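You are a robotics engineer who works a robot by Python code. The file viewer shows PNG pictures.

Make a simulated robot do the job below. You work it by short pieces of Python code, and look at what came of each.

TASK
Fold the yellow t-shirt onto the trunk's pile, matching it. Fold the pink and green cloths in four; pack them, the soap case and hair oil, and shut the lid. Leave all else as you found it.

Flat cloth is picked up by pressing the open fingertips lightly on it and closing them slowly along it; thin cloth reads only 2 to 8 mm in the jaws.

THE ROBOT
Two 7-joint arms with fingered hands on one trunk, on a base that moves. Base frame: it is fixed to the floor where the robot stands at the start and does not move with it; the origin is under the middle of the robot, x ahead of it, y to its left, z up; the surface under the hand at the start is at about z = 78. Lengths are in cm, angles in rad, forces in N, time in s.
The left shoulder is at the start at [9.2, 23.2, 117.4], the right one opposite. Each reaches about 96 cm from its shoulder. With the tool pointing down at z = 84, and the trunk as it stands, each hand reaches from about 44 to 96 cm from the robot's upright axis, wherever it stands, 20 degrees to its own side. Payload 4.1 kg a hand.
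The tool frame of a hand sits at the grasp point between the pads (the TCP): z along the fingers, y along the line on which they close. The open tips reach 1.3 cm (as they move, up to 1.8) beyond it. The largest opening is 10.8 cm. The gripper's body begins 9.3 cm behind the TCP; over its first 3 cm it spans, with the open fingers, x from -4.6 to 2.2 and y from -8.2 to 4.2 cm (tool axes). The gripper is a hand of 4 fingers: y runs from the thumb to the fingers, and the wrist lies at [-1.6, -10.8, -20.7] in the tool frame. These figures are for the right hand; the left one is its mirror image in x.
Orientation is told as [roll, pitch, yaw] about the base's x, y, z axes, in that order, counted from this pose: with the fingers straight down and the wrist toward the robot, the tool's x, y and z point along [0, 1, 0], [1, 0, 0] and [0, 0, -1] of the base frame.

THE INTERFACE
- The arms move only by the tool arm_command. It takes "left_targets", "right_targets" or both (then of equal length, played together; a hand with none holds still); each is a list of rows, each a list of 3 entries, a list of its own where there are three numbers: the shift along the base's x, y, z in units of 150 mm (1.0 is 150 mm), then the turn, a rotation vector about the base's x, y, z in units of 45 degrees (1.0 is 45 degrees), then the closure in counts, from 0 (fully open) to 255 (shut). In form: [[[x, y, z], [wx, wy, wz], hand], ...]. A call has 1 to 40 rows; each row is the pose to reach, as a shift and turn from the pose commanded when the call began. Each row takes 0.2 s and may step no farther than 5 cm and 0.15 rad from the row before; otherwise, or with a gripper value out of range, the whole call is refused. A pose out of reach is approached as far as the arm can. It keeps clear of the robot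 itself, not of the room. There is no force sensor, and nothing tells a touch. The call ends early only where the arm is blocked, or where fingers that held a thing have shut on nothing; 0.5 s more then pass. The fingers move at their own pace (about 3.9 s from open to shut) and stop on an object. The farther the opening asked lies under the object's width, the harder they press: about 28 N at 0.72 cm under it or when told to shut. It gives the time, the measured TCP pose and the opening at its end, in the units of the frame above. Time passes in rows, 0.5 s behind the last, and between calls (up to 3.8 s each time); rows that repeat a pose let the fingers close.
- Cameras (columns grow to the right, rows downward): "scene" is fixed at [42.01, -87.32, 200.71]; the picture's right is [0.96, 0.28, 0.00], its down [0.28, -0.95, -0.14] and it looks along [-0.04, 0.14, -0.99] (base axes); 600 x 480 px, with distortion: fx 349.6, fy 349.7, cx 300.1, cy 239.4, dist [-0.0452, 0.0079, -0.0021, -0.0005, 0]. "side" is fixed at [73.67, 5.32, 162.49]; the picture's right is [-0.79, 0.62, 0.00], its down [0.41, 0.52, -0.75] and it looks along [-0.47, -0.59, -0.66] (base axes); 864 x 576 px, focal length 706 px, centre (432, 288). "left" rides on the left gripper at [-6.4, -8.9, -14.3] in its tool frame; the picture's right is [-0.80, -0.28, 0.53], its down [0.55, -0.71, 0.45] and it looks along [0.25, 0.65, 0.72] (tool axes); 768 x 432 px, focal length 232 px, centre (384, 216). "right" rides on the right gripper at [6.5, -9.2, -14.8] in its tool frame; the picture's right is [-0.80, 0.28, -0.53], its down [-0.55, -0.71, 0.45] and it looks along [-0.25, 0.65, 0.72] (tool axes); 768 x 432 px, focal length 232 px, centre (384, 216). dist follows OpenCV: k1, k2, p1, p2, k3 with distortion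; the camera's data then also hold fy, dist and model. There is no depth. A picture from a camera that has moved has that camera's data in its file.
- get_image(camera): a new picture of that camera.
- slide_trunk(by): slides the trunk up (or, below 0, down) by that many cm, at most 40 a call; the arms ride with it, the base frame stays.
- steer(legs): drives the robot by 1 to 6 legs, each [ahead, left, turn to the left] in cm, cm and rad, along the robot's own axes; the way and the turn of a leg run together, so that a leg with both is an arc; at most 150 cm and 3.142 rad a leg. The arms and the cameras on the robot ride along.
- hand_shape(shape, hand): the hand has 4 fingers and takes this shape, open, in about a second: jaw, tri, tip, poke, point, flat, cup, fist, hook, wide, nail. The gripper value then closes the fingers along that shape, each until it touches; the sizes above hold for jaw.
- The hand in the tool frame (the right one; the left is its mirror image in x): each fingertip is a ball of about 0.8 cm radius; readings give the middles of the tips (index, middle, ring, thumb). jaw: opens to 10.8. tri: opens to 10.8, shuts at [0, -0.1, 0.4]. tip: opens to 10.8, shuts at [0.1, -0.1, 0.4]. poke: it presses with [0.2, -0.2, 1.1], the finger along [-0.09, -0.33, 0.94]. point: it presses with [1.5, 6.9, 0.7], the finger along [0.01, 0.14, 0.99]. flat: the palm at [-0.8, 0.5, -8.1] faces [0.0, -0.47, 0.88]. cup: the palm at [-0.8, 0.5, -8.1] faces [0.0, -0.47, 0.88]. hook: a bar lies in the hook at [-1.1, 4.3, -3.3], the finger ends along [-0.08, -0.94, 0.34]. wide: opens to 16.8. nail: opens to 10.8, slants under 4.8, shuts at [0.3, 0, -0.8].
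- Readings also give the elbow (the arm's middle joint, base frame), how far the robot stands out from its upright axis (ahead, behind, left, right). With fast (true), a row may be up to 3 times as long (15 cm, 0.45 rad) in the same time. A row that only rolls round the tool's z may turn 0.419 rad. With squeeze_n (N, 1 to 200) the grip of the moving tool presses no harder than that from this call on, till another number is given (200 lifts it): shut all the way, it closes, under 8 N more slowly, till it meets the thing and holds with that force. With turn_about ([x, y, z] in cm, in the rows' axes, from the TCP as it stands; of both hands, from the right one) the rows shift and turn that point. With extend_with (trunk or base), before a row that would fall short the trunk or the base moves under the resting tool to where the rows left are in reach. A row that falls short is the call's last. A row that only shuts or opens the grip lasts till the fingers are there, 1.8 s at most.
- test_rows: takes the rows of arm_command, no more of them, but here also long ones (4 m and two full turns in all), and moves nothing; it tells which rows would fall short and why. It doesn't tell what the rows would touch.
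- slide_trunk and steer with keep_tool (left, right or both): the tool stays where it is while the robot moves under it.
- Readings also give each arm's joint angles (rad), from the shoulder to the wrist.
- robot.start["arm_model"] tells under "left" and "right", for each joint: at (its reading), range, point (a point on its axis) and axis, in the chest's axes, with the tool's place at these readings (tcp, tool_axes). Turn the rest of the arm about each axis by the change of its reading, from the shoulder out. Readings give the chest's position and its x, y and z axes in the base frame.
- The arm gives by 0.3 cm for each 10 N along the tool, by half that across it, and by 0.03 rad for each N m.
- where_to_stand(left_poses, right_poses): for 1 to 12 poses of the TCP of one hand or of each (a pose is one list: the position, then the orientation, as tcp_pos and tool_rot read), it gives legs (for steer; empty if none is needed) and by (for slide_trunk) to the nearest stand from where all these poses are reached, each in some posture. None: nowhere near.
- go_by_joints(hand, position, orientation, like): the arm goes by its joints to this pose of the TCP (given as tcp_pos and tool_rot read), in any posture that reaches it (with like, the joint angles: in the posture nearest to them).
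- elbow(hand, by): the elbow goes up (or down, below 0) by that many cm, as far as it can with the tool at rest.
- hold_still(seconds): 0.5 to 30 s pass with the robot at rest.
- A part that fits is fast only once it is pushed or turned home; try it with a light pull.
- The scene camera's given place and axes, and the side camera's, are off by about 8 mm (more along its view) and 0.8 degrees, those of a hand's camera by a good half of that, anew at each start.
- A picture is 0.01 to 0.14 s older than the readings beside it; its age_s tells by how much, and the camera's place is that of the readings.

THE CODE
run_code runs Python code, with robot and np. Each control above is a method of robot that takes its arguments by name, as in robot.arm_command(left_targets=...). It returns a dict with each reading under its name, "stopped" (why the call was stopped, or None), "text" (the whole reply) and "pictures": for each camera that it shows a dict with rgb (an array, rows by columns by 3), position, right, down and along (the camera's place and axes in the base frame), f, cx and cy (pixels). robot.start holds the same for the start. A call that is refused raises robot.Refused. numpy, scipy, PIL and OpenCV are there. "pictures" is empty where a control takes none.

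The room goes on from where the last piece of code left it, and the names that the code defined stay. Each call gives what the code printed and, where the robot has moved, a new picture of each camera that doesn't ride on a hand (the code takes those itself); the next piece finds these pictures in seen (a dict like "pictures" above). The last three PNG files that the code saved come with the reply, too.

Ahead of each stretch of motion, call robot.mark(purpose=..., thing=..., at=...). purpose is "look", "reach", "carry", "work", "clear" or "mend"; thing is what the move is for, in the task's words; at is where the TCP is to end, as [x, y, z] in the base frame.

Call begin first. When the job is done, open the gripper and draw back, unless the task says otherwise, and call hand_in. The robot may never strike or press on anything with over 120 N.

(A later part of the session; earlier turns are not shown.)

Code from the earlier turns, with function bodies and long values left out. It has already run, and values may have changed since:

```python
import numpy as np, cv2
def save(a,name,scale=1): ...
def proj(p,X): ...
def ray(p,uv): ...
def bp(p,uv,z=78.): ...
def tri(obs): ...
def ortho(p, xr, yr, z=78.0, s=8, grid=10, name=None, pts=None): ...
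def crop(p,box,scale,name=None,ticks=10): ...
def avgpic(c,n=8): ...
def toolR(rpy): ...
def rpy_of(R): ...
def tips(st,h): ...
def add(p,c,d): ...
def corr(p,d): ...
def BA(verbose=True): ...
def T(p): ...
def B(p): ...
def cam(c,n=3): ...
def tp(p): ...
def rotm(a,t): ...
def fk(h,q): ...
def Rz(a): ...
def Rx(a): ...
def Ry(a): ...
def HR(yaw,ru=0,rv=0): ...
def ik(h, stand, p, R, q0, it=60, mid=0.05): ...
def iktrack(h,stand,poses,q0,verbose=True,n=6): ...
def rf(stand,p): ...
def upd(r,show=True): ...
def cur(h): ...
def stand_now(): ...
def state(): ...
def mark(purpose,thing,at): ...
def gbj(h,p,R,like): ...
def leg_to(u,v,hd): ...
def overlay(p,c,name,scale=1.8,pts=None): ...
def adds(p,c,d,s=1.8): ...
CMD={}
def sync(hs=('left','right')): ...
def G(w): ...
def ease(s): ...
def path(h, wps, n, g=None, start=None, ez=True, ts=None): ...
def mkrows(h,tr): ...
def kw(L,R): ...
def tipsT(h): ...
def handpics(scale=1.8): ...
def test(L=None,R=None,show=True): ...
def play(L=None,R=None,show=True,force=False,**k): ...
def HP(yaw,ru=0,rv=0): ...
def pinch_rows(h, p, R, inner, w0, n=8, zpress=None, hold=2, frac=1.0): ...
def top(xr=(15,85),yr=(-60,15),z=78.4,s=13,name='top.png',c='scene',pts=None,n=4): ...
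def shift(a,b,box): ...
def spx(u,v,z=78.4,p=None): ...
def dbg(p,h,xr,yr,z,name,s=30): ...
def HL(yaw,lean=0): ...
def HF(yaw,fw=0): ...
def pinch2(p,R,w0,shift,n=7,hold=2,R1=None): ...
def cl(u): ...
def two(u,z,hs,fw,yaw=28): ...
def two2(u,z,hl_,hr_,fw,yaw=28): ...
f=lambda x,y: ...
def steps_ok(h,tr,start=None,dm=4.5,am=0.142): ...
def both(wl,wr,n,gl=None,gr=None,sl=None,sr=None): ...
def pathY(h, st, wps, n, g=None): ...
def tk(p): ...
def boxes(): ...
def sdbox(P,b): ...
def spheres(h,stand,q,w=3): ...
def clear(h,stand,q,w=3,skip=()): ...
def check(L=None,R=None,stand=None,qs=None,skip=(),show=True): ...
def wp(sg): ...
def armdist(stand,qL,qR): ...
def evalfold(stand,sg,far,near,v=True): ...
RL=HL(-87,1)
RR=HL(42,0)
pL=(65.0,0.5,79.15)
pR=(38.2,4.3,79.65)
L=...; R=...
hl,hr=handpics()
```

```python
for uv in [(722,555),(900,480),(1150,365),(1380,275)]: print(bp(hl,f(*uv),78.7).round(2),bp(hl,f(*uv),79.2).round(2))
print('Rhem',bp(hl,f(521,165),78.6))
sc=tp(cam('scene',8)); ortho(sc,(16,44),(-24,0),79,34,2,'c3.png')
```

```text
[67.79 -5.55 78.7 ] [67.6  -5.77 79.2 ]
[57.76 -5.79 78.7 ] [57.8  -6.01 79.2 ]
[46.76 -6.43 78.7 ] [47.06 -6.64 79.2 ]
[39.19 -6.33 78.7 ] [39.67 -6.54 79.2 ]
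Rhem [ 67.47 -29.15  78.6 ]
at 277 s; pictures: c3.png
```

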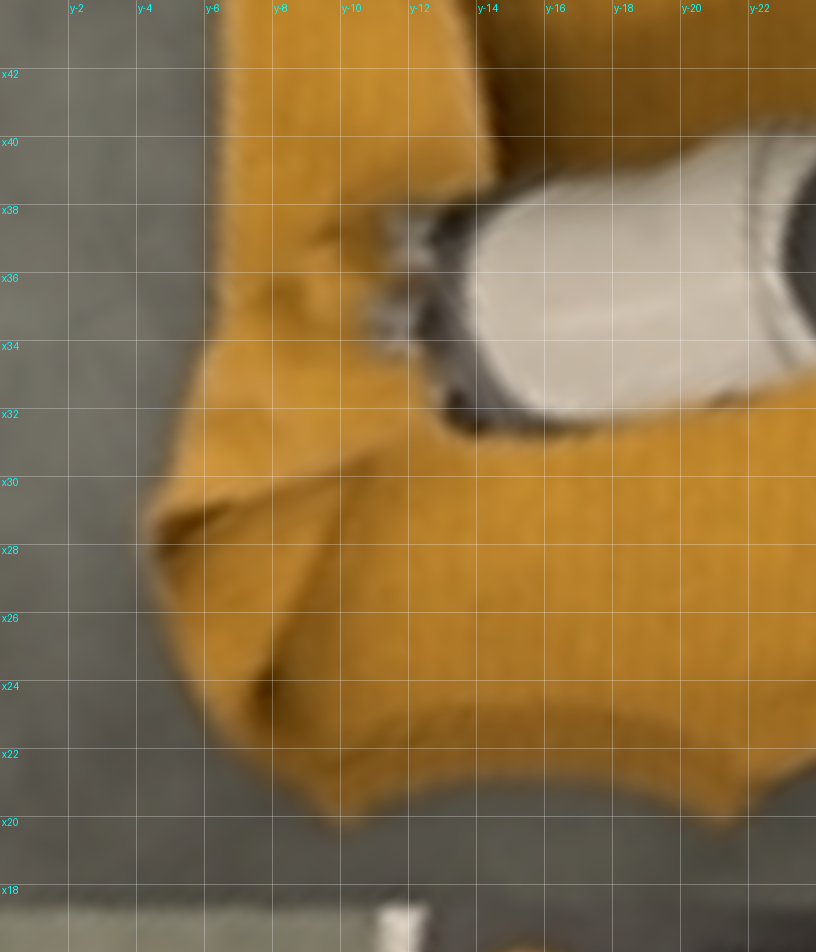

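```python
(pl,Rl),(pr,Rr)=CMD['left'],CMD['right']
pl2=np.array((65.6,-11.4,81.1)); pr2=np.array((35.6,-18.6,82.2))
mark('clear','yellow t-shirt',(33,-22,90))
L,R=both([(pl2,Rl)],[(pr2,Rr)],2)
L+=[(pl2+Rl[:,1]*.4,Rl,G(1.3)),(pl2+Rl[:,1]*.6,Rl,G(2.5))]; R+=[(pr2-Rr[:,1]*.2,Rr,G(1.3)),(pr2-Rr[:,1]*.4,Rr,G(2.5))]
L2,R2=both([(L[-1][0]-Rl[:,2]*3,Rl),((60,-10,88),HL(-75,-15))],[(R[-1][0]-Rr[:,2]*3,Rr),((40,-24,89),HL(90,16))],7,gl=G(2.5),gr=G(2.5),sl=L[-1][:2],sr=R[-1][:2])
L+=L2;R+=R2
test(L,R); check(L,R); r=play(L,R)
hl,hr=handpics()
top((15,78),(-45,12),78.4,15)
```

```text
TEST: every row is in reach
 check left (6.7, 'palm', 'table', 3) min|q6| 0.74 end q [ 1.17  0.6  -1.64  1.61  1.19 -0.74  0.14] elb [ 46.  23. 126.] err 0.0
 check right (7.3, 'palm', 'table', 3) min|q6| 0.36 end q [ 0.81  1.06 -1.5   2.11  1.7  -0.36 -0.92] elb [ 26. -64. 125.] err 0.0
t 279.4 stopped None stand [  0.02  -9.02  -4.63 136.03]
  left [ 59.82 -10.11  88.09] rpy [  0.2  15.1 -74.9] w 2.52 q [ 1.1   0.61 -1.53  1.64  1.12 -0.83  0.14] elb [ 46.  24. 124.]
  right [ 39.83 -24.08  89.05] rpy [  0.  -16.2  90.1] w 2.37 q [ 0.88  1.08 -1.57  2.12  1.75 -0.31 -0.95] elb [ 27. -64. 126.]
   left meas-cmd [-0.18 -0.11  0.09] tips [[-0.87, 2.02, 0.44], [0.98, 1.98, 0.4], [2.69, 2.03, -0.04], [0.13, -2.06, 0.27]]
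   right meas-cmd [-0.17 -0.08  0.05] tips [[0.71, 2.0, 0.46], [-1.0, 2.09, 0.51], [-2.81, 2.04, 0.01], [-0.14, -2.16, 0.26]]
at 279 s; pictures: scene, side, hl.png, hr.png, top.png
```

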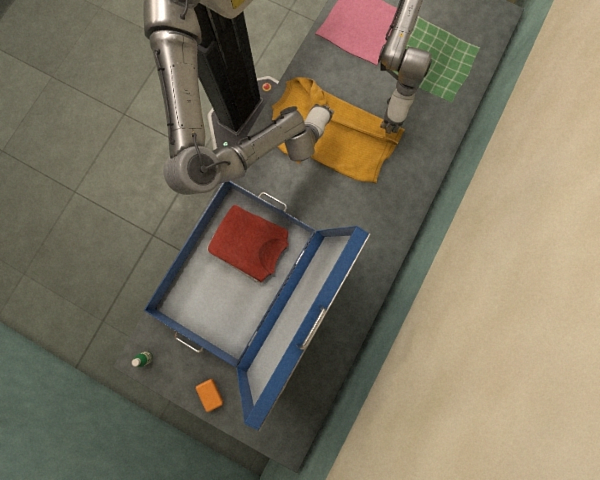

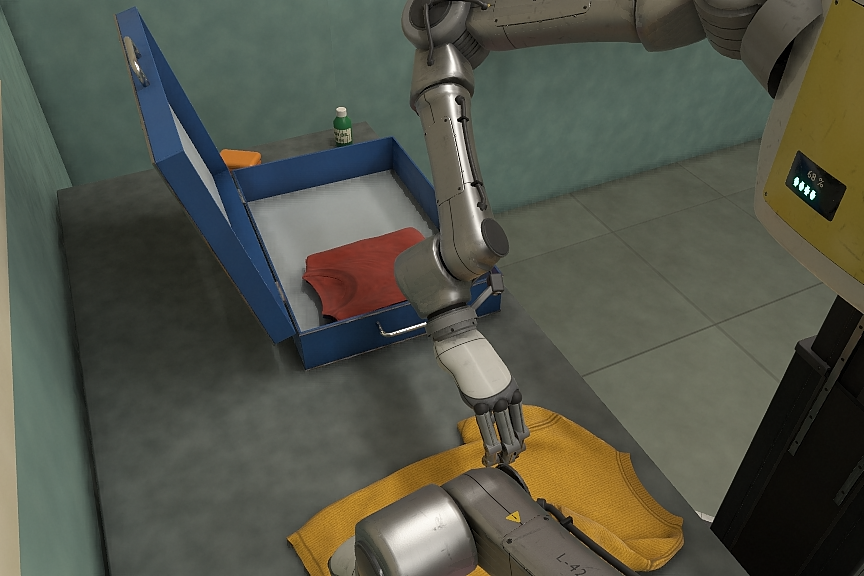

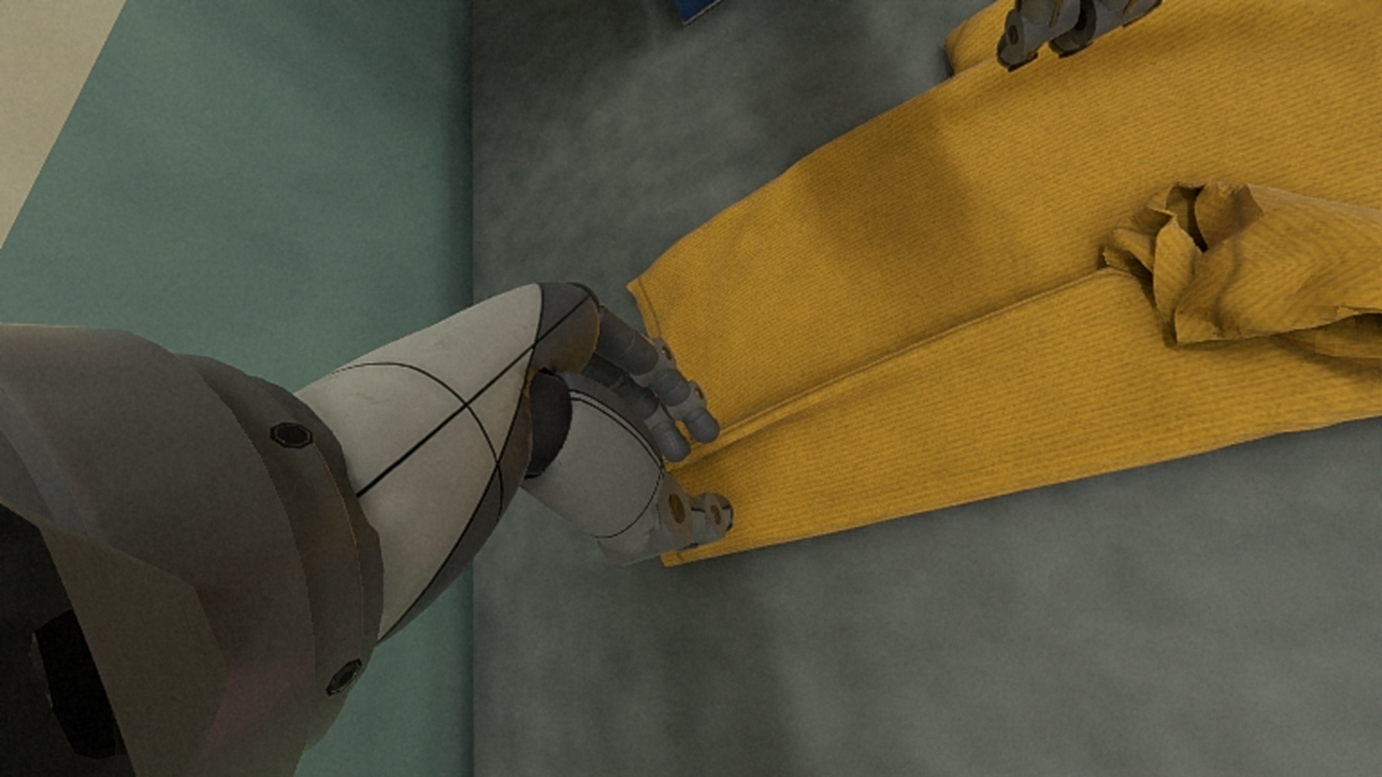

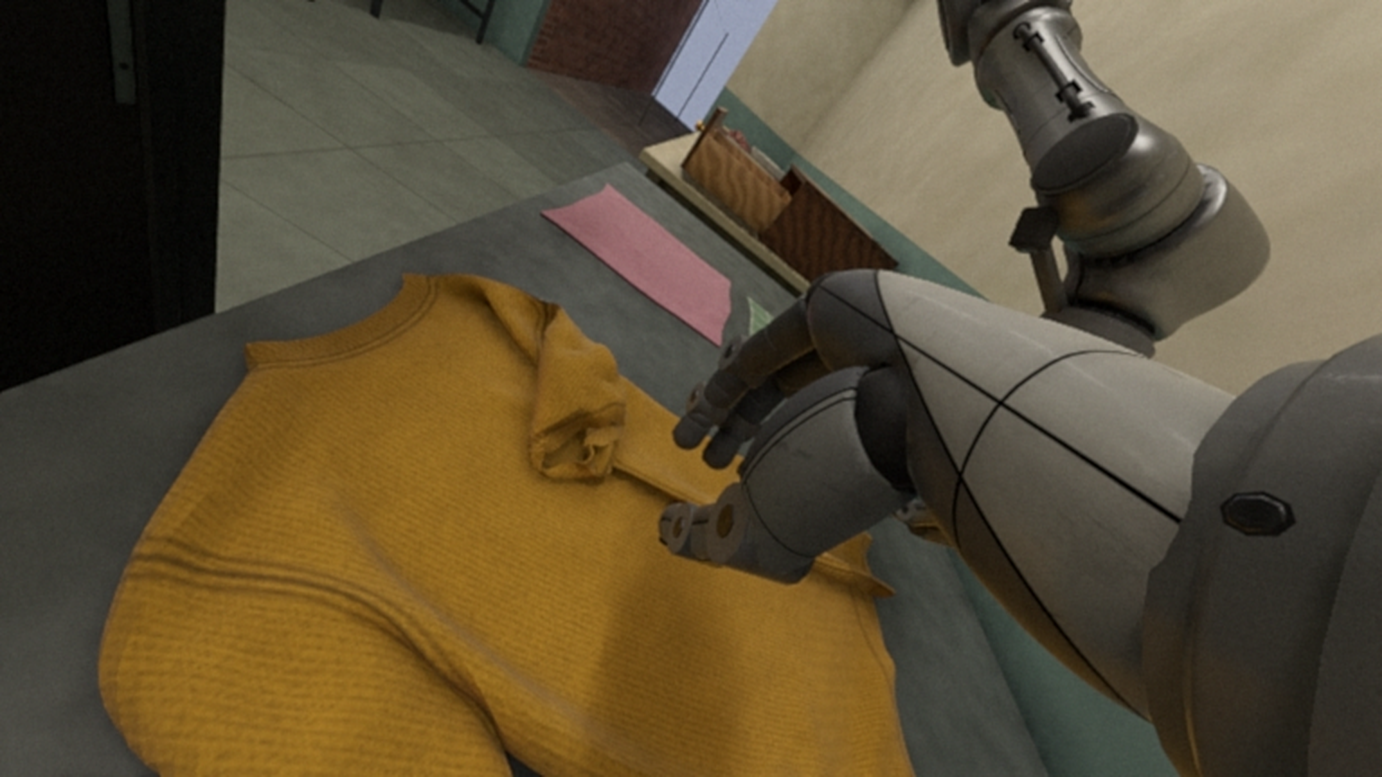

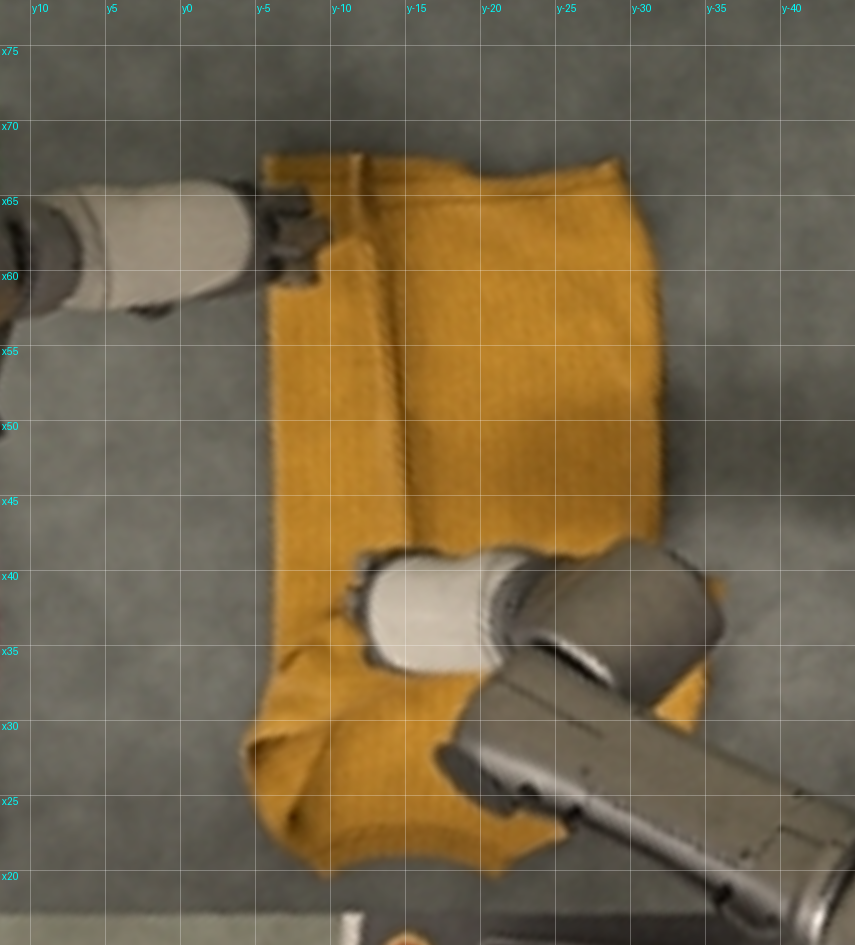

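```python
crop(hl,(590,80,768,240),7,'c1.png',20)
crop(hr,(230,140,390,290),7,'c2.png',20)
s=tp(cam('side',8)); crop(s,(520,470,700,576),7,'side.png',20)
```

```text
at 279 s; pictures: c1.png, c2.png, side.png
```

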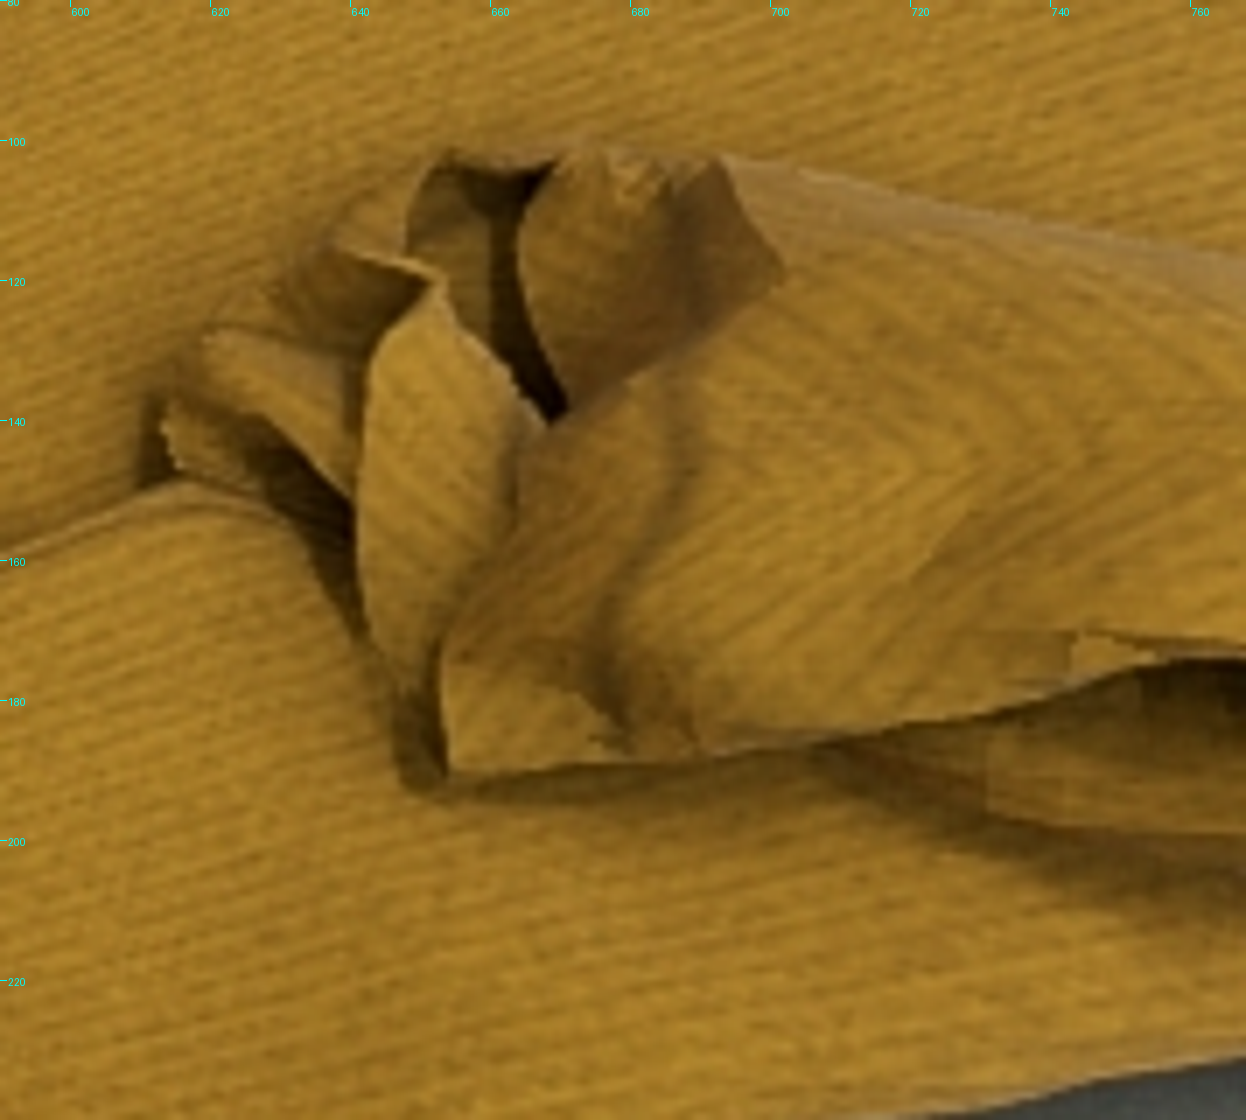

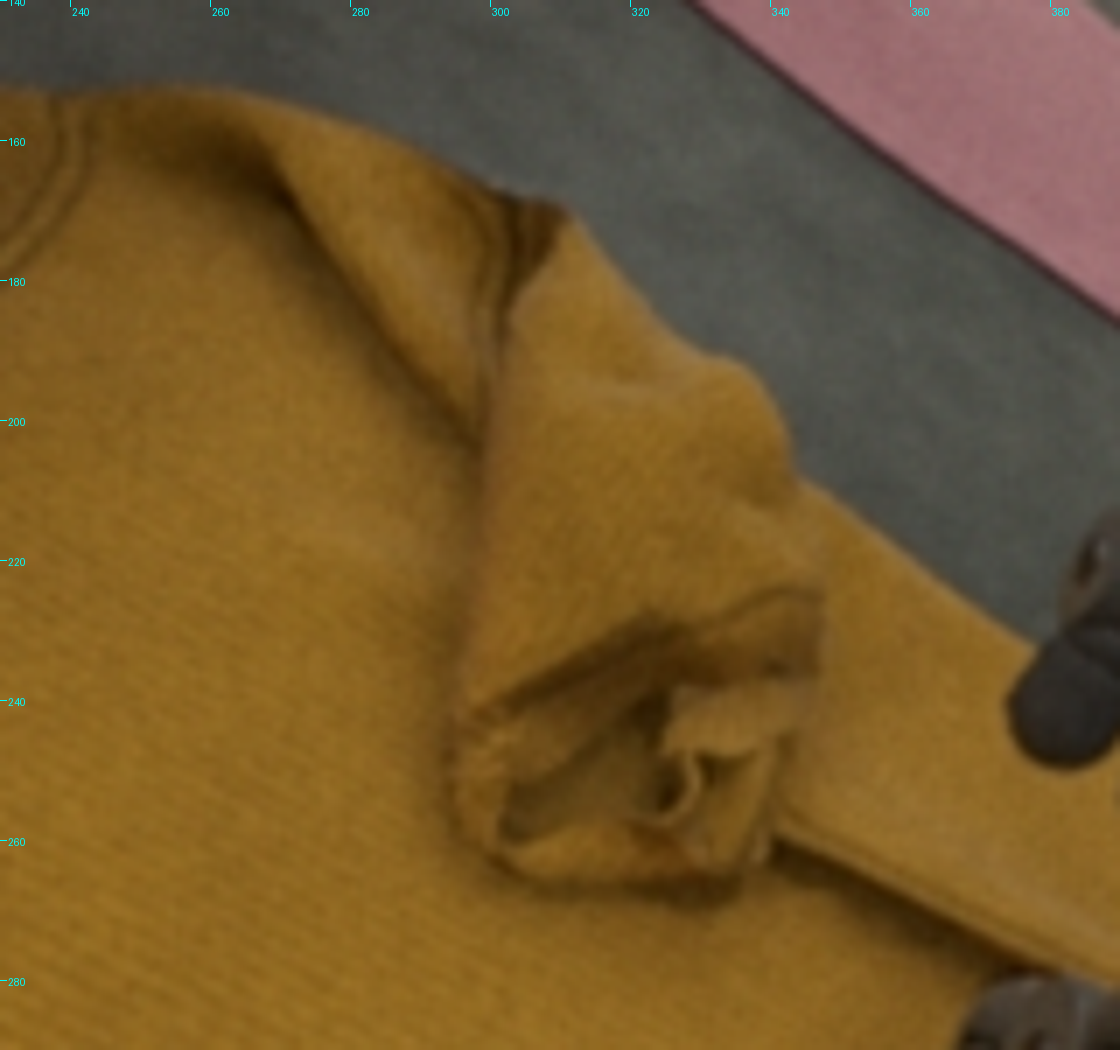

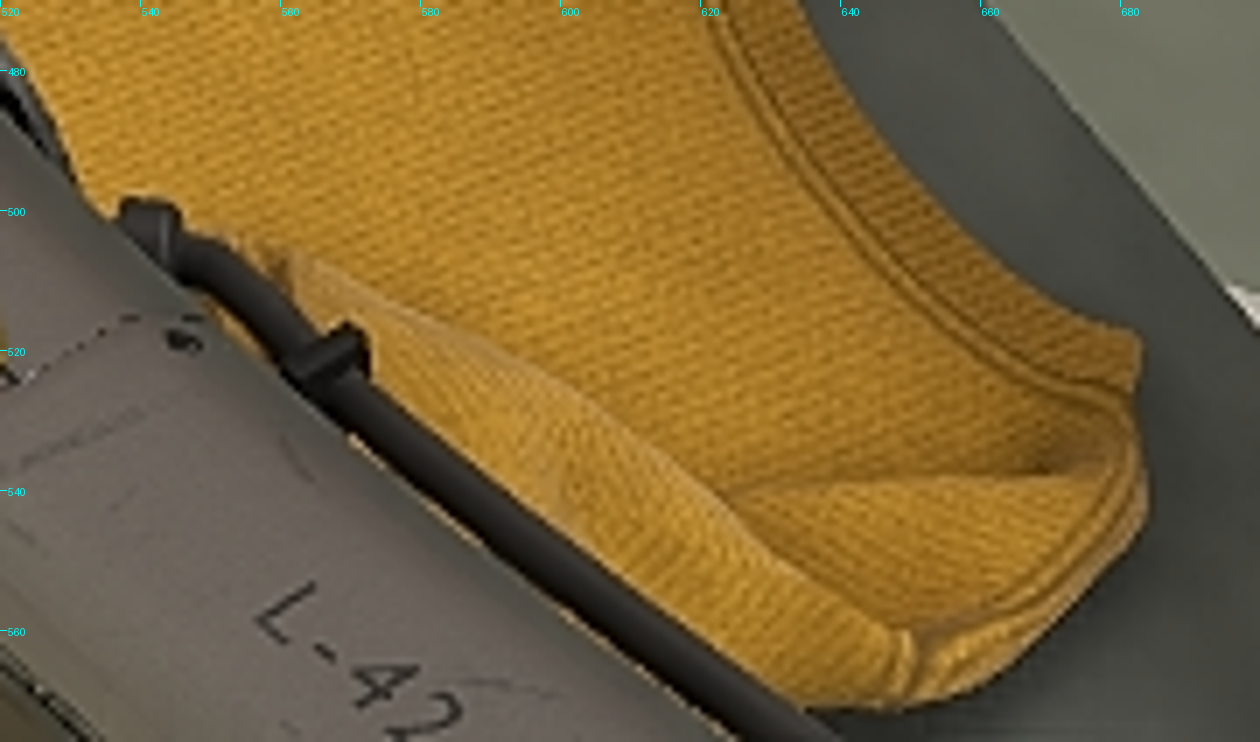

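```python
for n,a,b in [('corner',(654,190),(347,236)),('corner2',(654,190),(347,225)),('hemline',(680,187),(346,225)),('mid',(669,139),(323,240)),('right',(690,103),(296,245)),('armpit',(616,150),(341,256))]:
    print(n,tri([(hl,a),(hr,b)]))
print('junction',tri([(s,(650,562)),(hr,(303,172))]))
ortho(hl,(26,46),(-22,-2),80.3,44,2,'dl.png')
```

```text
corner (array([ 38.58, -11.57,  79.03]), [0.18173247678911683, 0.1817324767891352])
corner2 (array([ 38.29, -11.15,  79.88]), [0.5352860524158514, 0.5352860524158553])
hemline (array([ 37.63, -11.03,  80.12]), [0.09999855391013739, 0.09999855391015071])
mid (array([ 35.89, -15.26,  79.45]), [0.044517149973471885, 0.044517149973471316])
right (array([ 33.38, -17.84,  79.23]), [0.18265794589529594, 0.1826579458952885])
armpit (array([ 39.01, -15.9 ,  79.19]), [0.10679208280412439, 0.1067920828041301])
junction (array([28.34, -6.16, 80.33]), [0.19019317878941427, 0.19019317878941286])
at 279 s; pictures: dl.png
```

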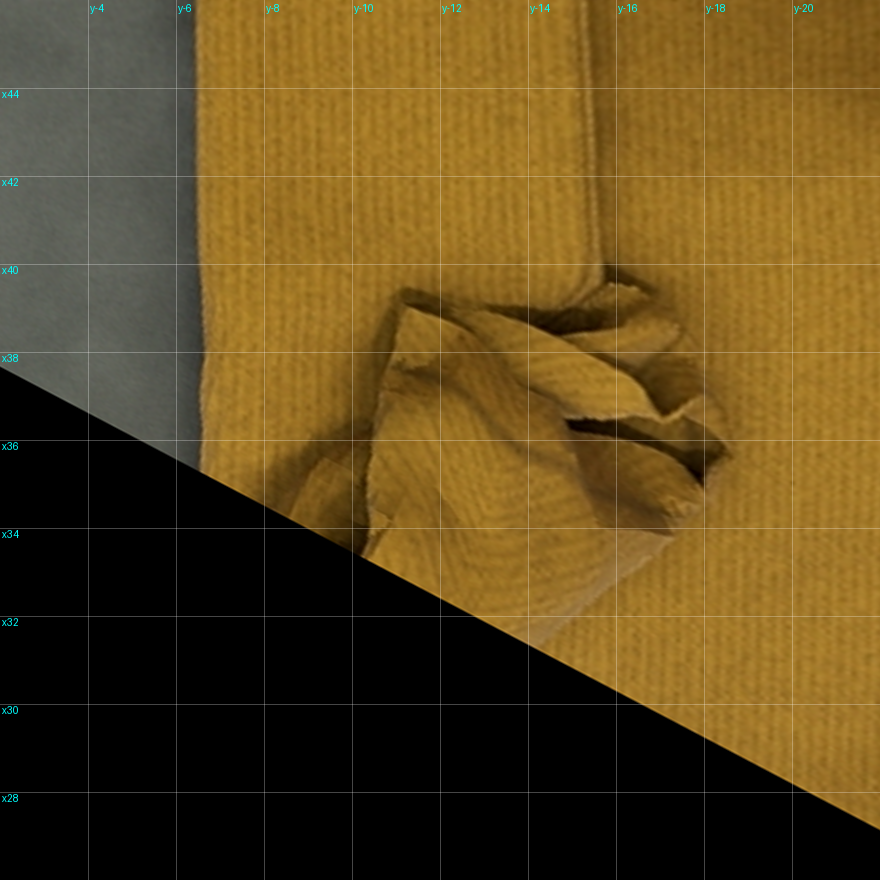

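```python
mark('reach','yellow t-shirt: right hem corner and right sleeve',(38,-34,79.6))
st2=(0,-21.5,4,136)
# arm moves in the present stand that end near the targets after the step
def rel(p,sa,sb): return Rz(sa[2])@Rz(-sb[2])@(np.array(p,float)-[sb[0],sb[1],0])+[sa[0],sa[1],0]
sa=stand_now()
pL=rel((41,-27,89),sa,st2); pR=rel((60,-33,88),sa,st2); print(pL,pR)
L,R=both([((50,-5,90),HL(-66,-4)),(pL,HL(-55,0))],[((49,-28,89),HL(78,7)),(pR,HL(66,0))],10)
test(L,R); c=check(L,R); print(armdist(sa,c['left'][1],c['right'][1]))
for k in np.linspace(0,1,5):
    stx=tuple(np.array(sa)*(1-k)+np.array(st2)*k); print(clear('right',stx,c['right'][1]))
```

```text
[ 39.73 -20.61  89.  ] [ 57.62 -29.4   88.  ]
TEST: every row is in reach
 check left (16.1, 'palm', 'table', 0) min|q6| 0.77 end q [ 0.61  0.43 -1.44  2.06  0.16 -1.19  0.88] elb [ 33.  23. 107.] err 0.0
 check right (12.7, 'wrist', 'lid', 9) min|q6| 0.29 end q [ 1.02  0.92 -1.59  1.75  1.32 -0.42 -0.18] elb [ 33. -60. 127.] err 0.0
(11.5, 'finger', 'cam')
(12.7, 'wrist', 'lid')
(11.3, 'wrist', 'lid')
(10.0, 'wrist', 'lid')
(8.8, 'wrist', 'lid')
(7.6, 'wrist', 'lid')
at 279 s; pictures: scene, side
```

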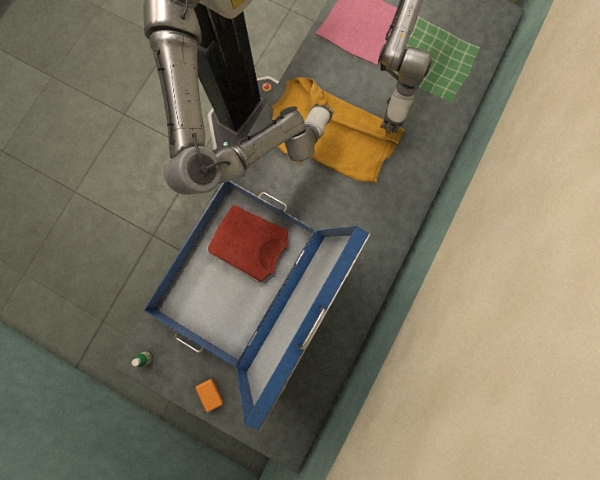

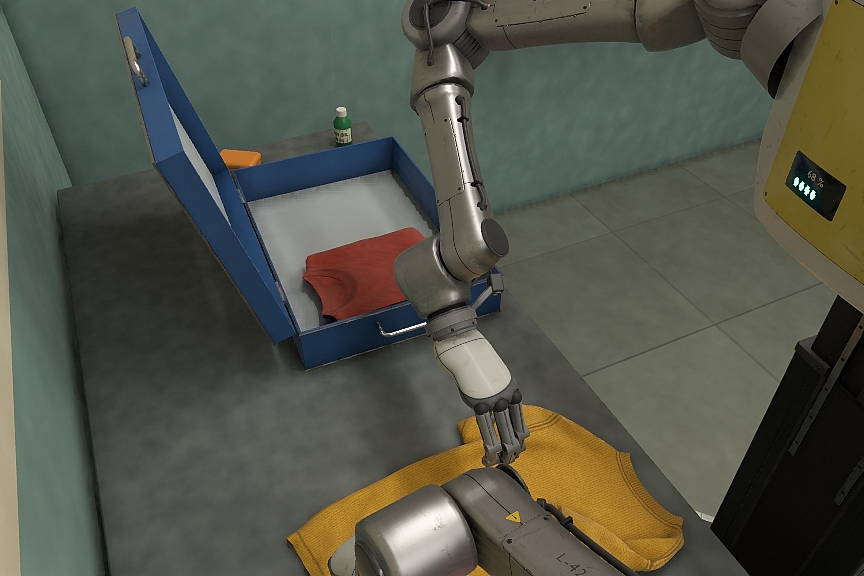

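```python
r=play(L,R)
upd(robot.steer(legs=[leg_to(0,-21.5,4)])); sync()
hl,hr=handpics()
dbg(hr,'right',(52,72),(-38,-18),78.6,'c1.png',40)
```

```text
t 282.6 stopped None stand [  0.03  -9.03  -4.63 136.08]
  left [ 39.59 -20.68  89.06] rpy [  0.    0.2 -55. ] w 2.52 q [ 0.6   0.42 -1.44  2.06  0.14 -1.21  0.88] elb [ 33.  23. 107.]
  right [ 57.5  -29.36  88.08] rpy [ 0.   0.  65.9] w 2.37 q [ 1.02  0.94 -1.59  1.78  1.28 -0.41 -0.16] elb [ 33. -60. 127.]
   left meas-cmd [-0.15 -0.07  0.06] tips [[-0.87, 2.02, 0.44], [0.98, 1.98, 0.4], [2.69, 2.03, -0.04], [0.13, -2.06, 0.27]]
   right meas-cmd [-0.12  0.03  0.08] tips [[0.71, 2.0, 0.46], [-1.0, 2.09, 0.51], [-2.81, 2.04, 0.01], [-0.14, -2.16, 0.26]]
t 284.4 stopped None stand [  0.04 -21.17   3.79 136.07]
  left [ 40.81 -27.16  89.07] rpy [ -0.    0.2 -46.4] w 2.52 q [ 0.6   0.42 -1.44  2.06  0.14 -1.21  0.88] elb [ 28.  15. 107.]
  right [ 59.79 -33.1   88.01] rpy [ 0.  -0.1 74.5] w 2.37 q [ 1.02  0.94 -1.59  1.78  1.28 -0.41 -0.16] elb [ 40. -67. 127.]
at 284 s; pictures: scene, side, hl.png, hr.png, c1.png
```

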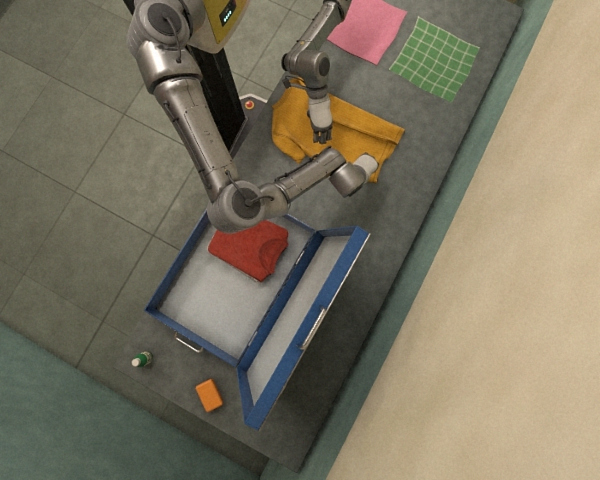

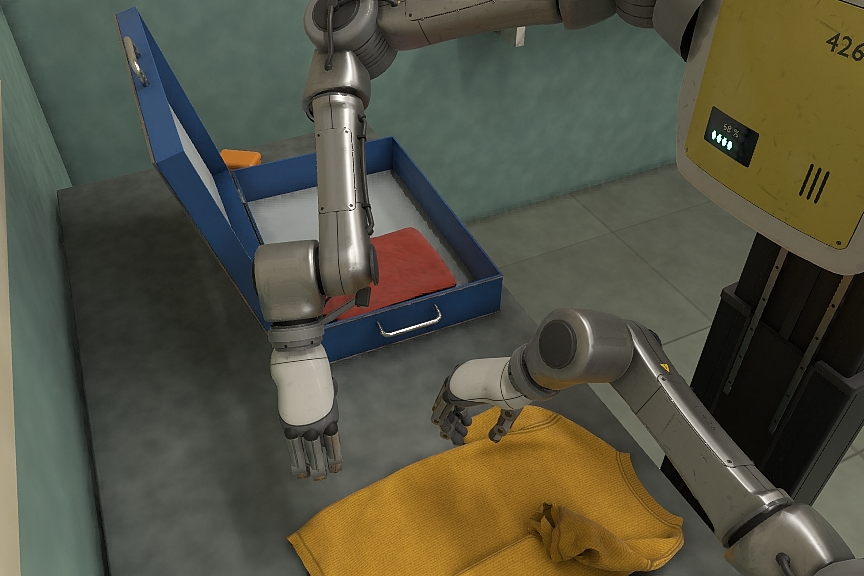

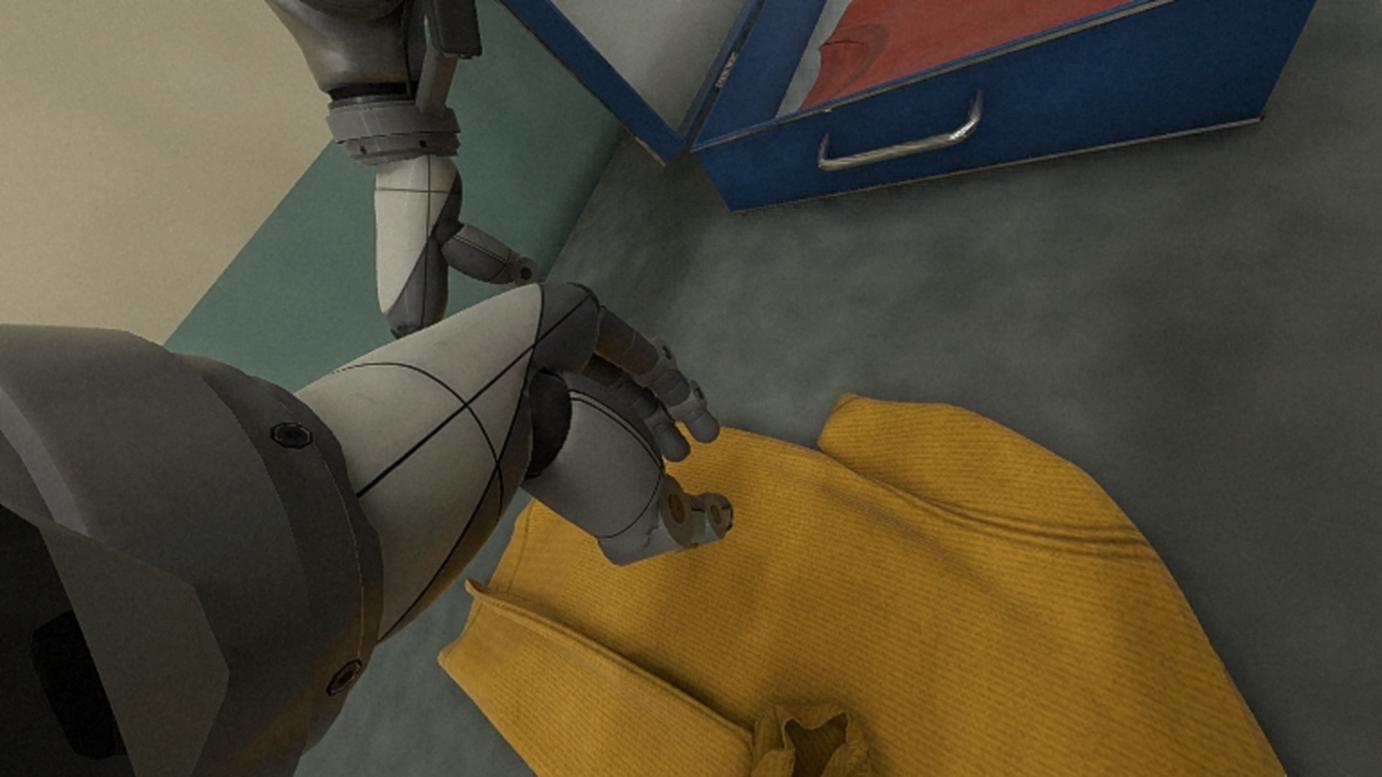

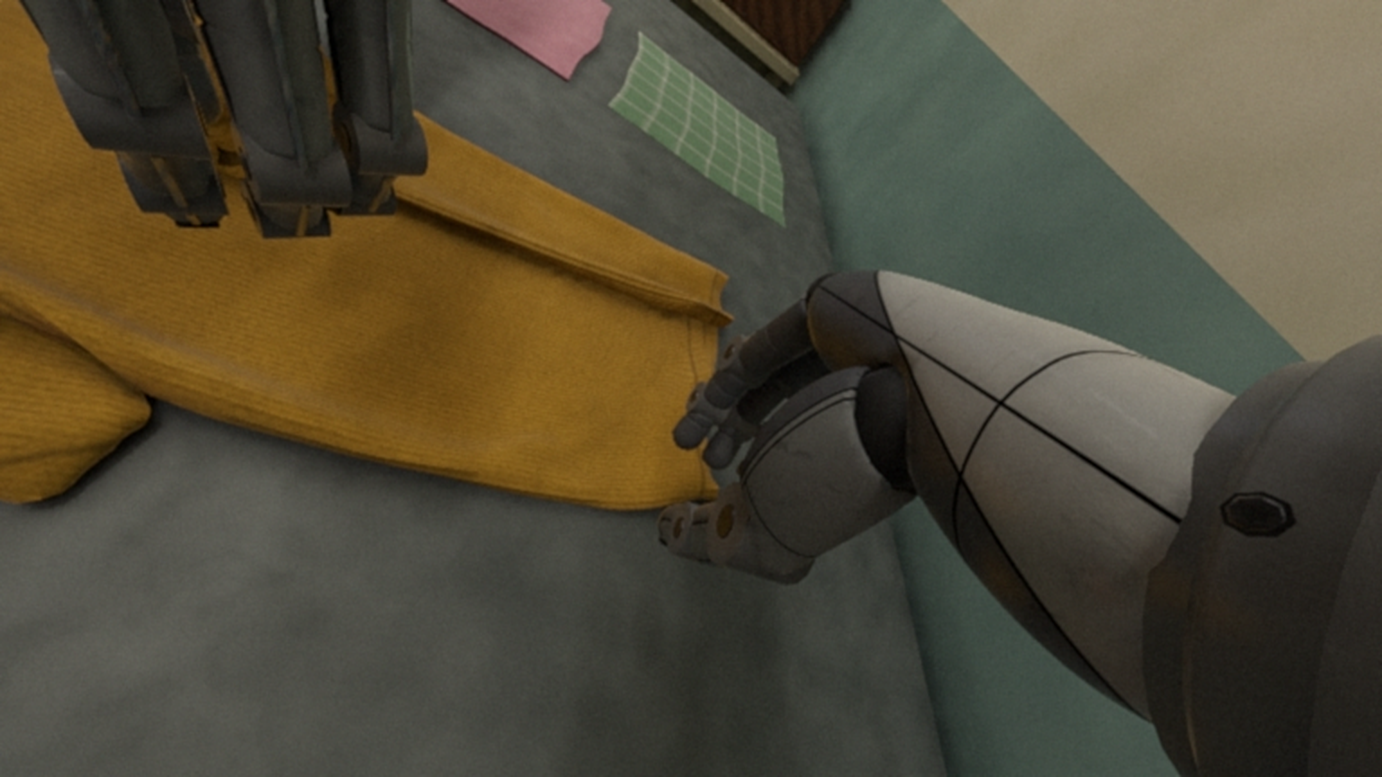

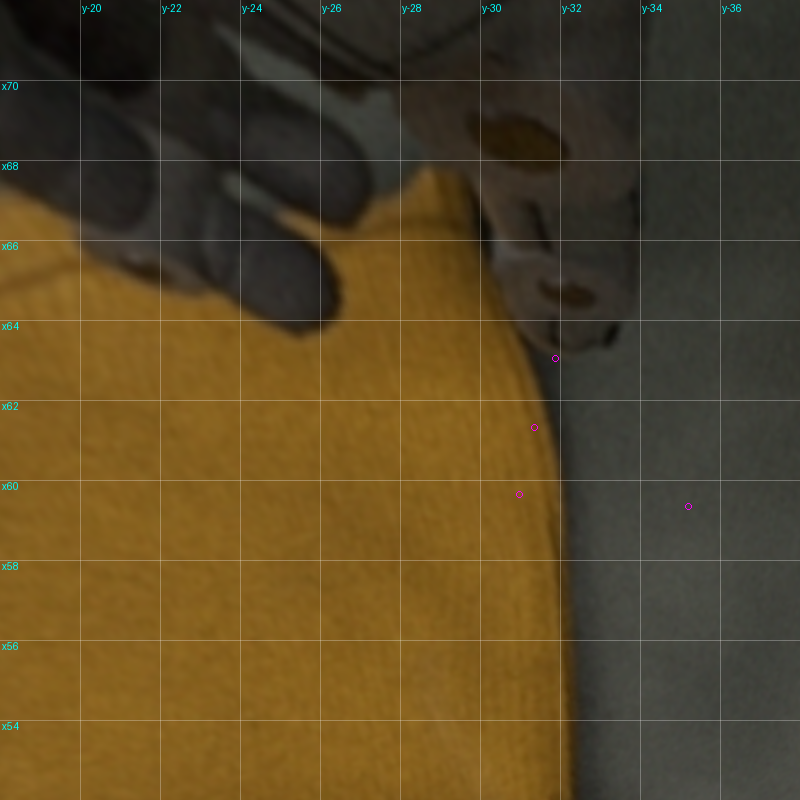

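```python
print([bp(hl,f(845,396),z).round(1) for z in (78.5,79.5,80.5)])
print(tri([(hl,f(845,396)),(s,(457,424))]))
ortho(hl,(22,46),(-42,-22),79.3,40,2,'dl.png')
crop(hr,(0,150,130,300),7,'c1.png',20)
```

```text
[array([ 39.1, -36.2,  78.5]), array([ 38.8, -35.8,  79.5]), array([ 38.4, -35.4,  80.5])]
(array([ 39.22, -36.35,  78.31]), [0.04669687859269405, 0.046696878592688736])
at 284 s; pictures: dl.png, c1.png
```

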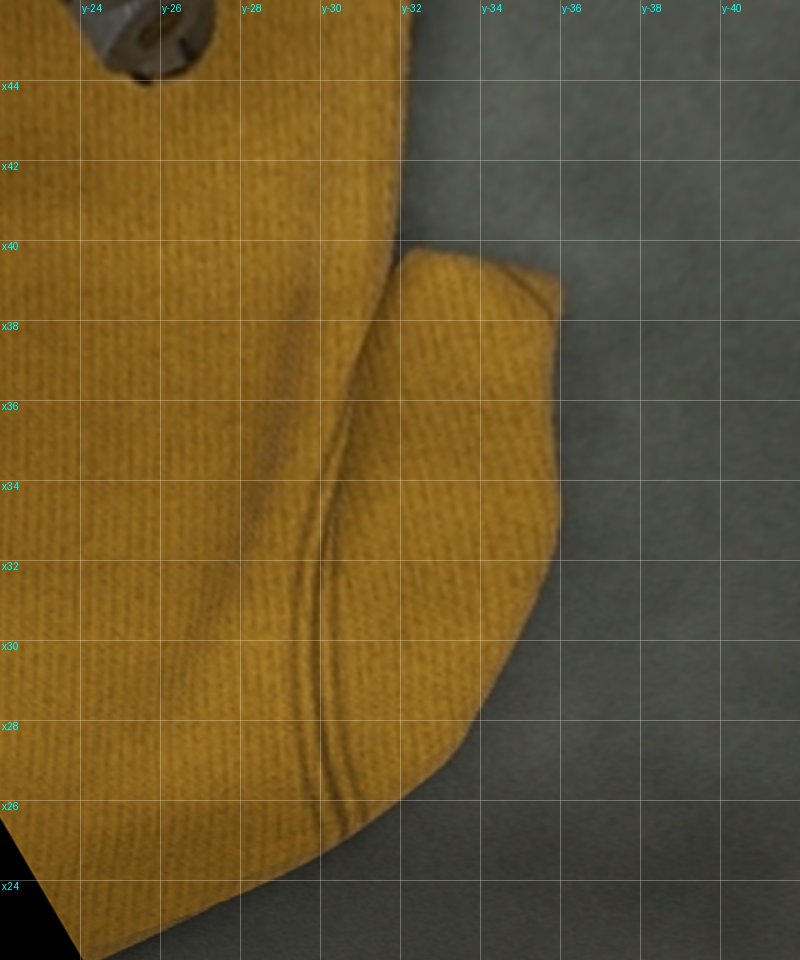

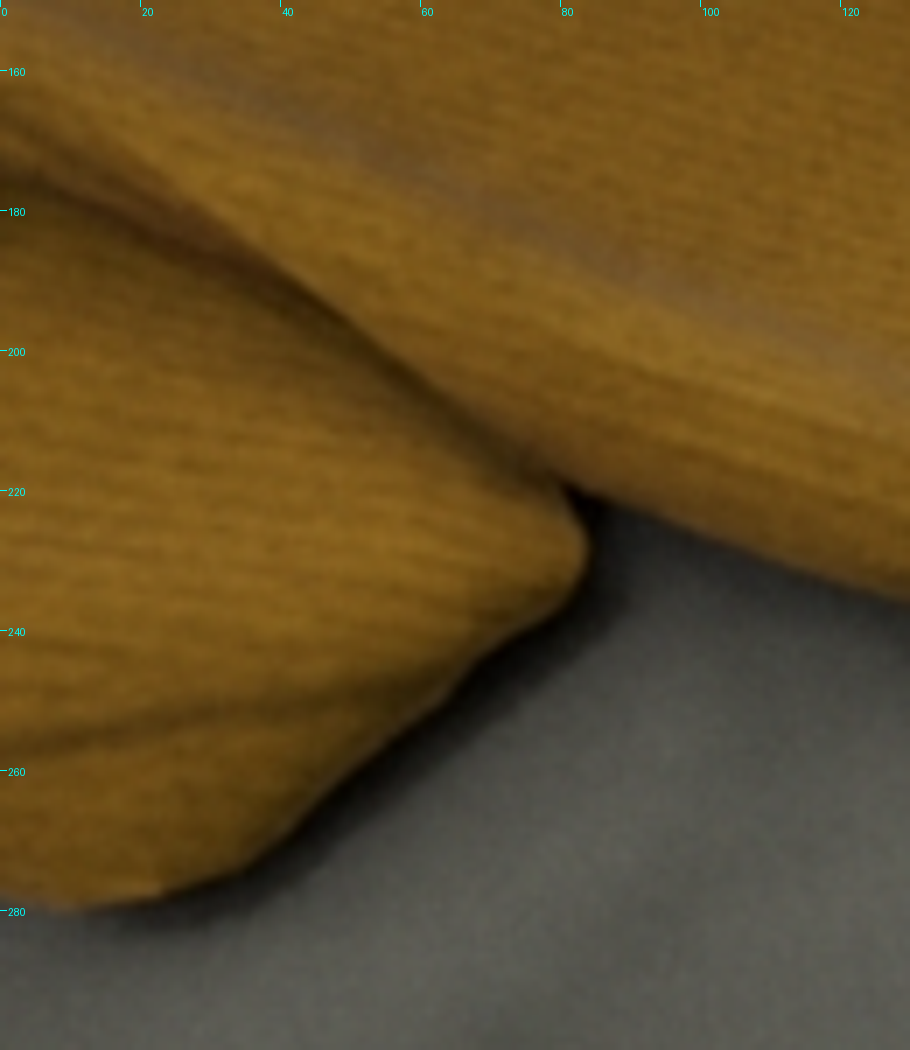

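```python
RL=HL(-88,0); RR=HL(87,1)
pL=(32.6,-33.9,79.2); pR=(63.7,-29.5,79.15)
L,R=both([((33.5,-33.4,85),HL(-82,0)),((32.6,-33.9,82),RL),(pL,RL)],[((63.3,-29.9,84),HL(84,1)),((63.7,-29.5,81.5),RR),(pR,RR)],9,gl=G(2.4),gr=G(2.1))
n=max(len(L),len(R))
L+=pinch2(pL,RL,2.4,-1.2,n=7); R+=pinch2(pR,RR,2.1,1.0,n=7)
test(L,R); c=check(L,R)
```

```text
TEST: every row is in reach
 check left (7.0, 'palm', 'table', 8) min|q6| 0.72 end q [ 0.73  0.33 -1.72  1.81  0.44 -0.72  0.35] elb [ 32.  11. 109.] err 0.0
 check right (6.9, 'palm', 'table', 8) min|q6| 0.40 end q [ 0.94  0.6  -1.41  1.22  1.84 -0.62 -1.01] elb [ 42. -57. 119.] err 0.0
at 284 s; pictures: scene, side
```

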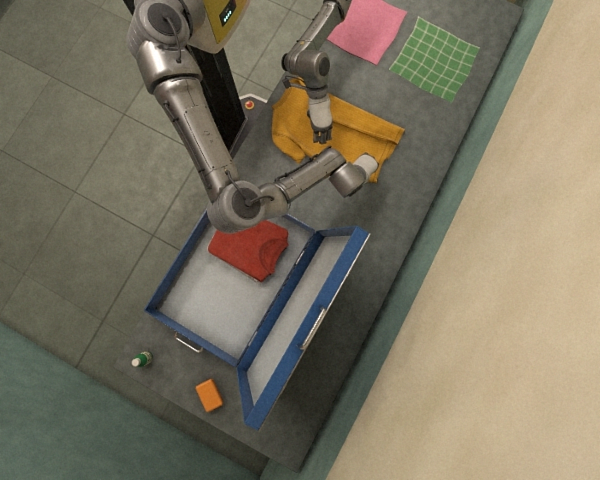

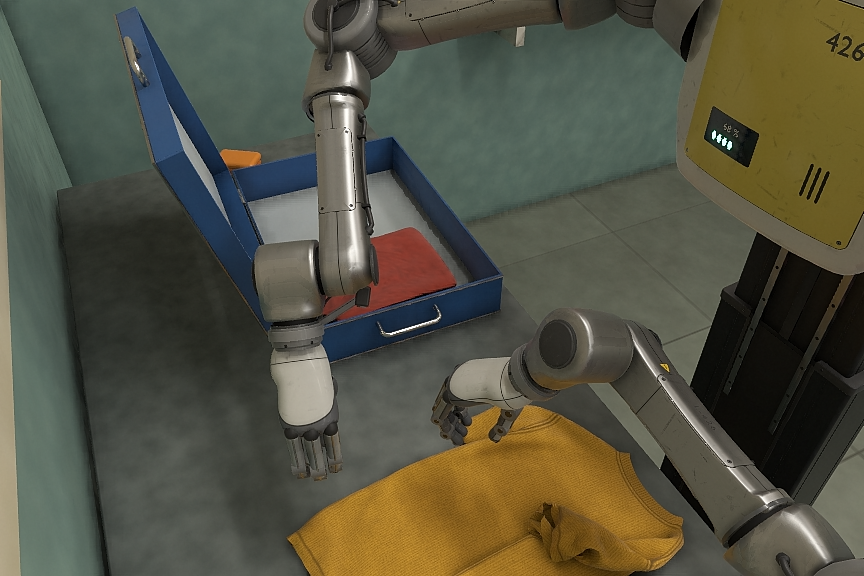

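```python
r=play(L,R,squeeze_n=13)
hl,hr=handpics()
```

```text
t 288.9 stopped None stand [  0.03 -21.16   3.9  136.03]
  left [ 32.52 -32.75  79.49] rpy [  0.   0. -88.] w 0.76 q [ 0.74  0.33 -1.73  1.83  0.42 -0.73  0.36] elb [ 32.  11. 109.]
  right [ 63.73 -28.35  79.28] rpy [-0.1 -0.8 87. ] w 0.46 q [ 0.96  0.62 -1.45  1.26  1.84 -0.59 -0.98] elb [ 42. -57. 120.]
   left meas-cmd [-0.04 -0.05  0.29] tips [[-0.9, 0.95, 0.38], [0.95, 1.14, 0.41], [2.69, 0.65, -0.01], [-0.2, -0.51, -0.02]]
   right meas-cmd [-0.03  0.15  0.13] tips [[0.84, 0.76, 0.29], [-1.04, 0.62, 0.2], [-2.62, 0.55, -0.03], [0.25, -0.08, 0.0]]
at 289 s; pictures: scene, side, hl.png, hr.png
```

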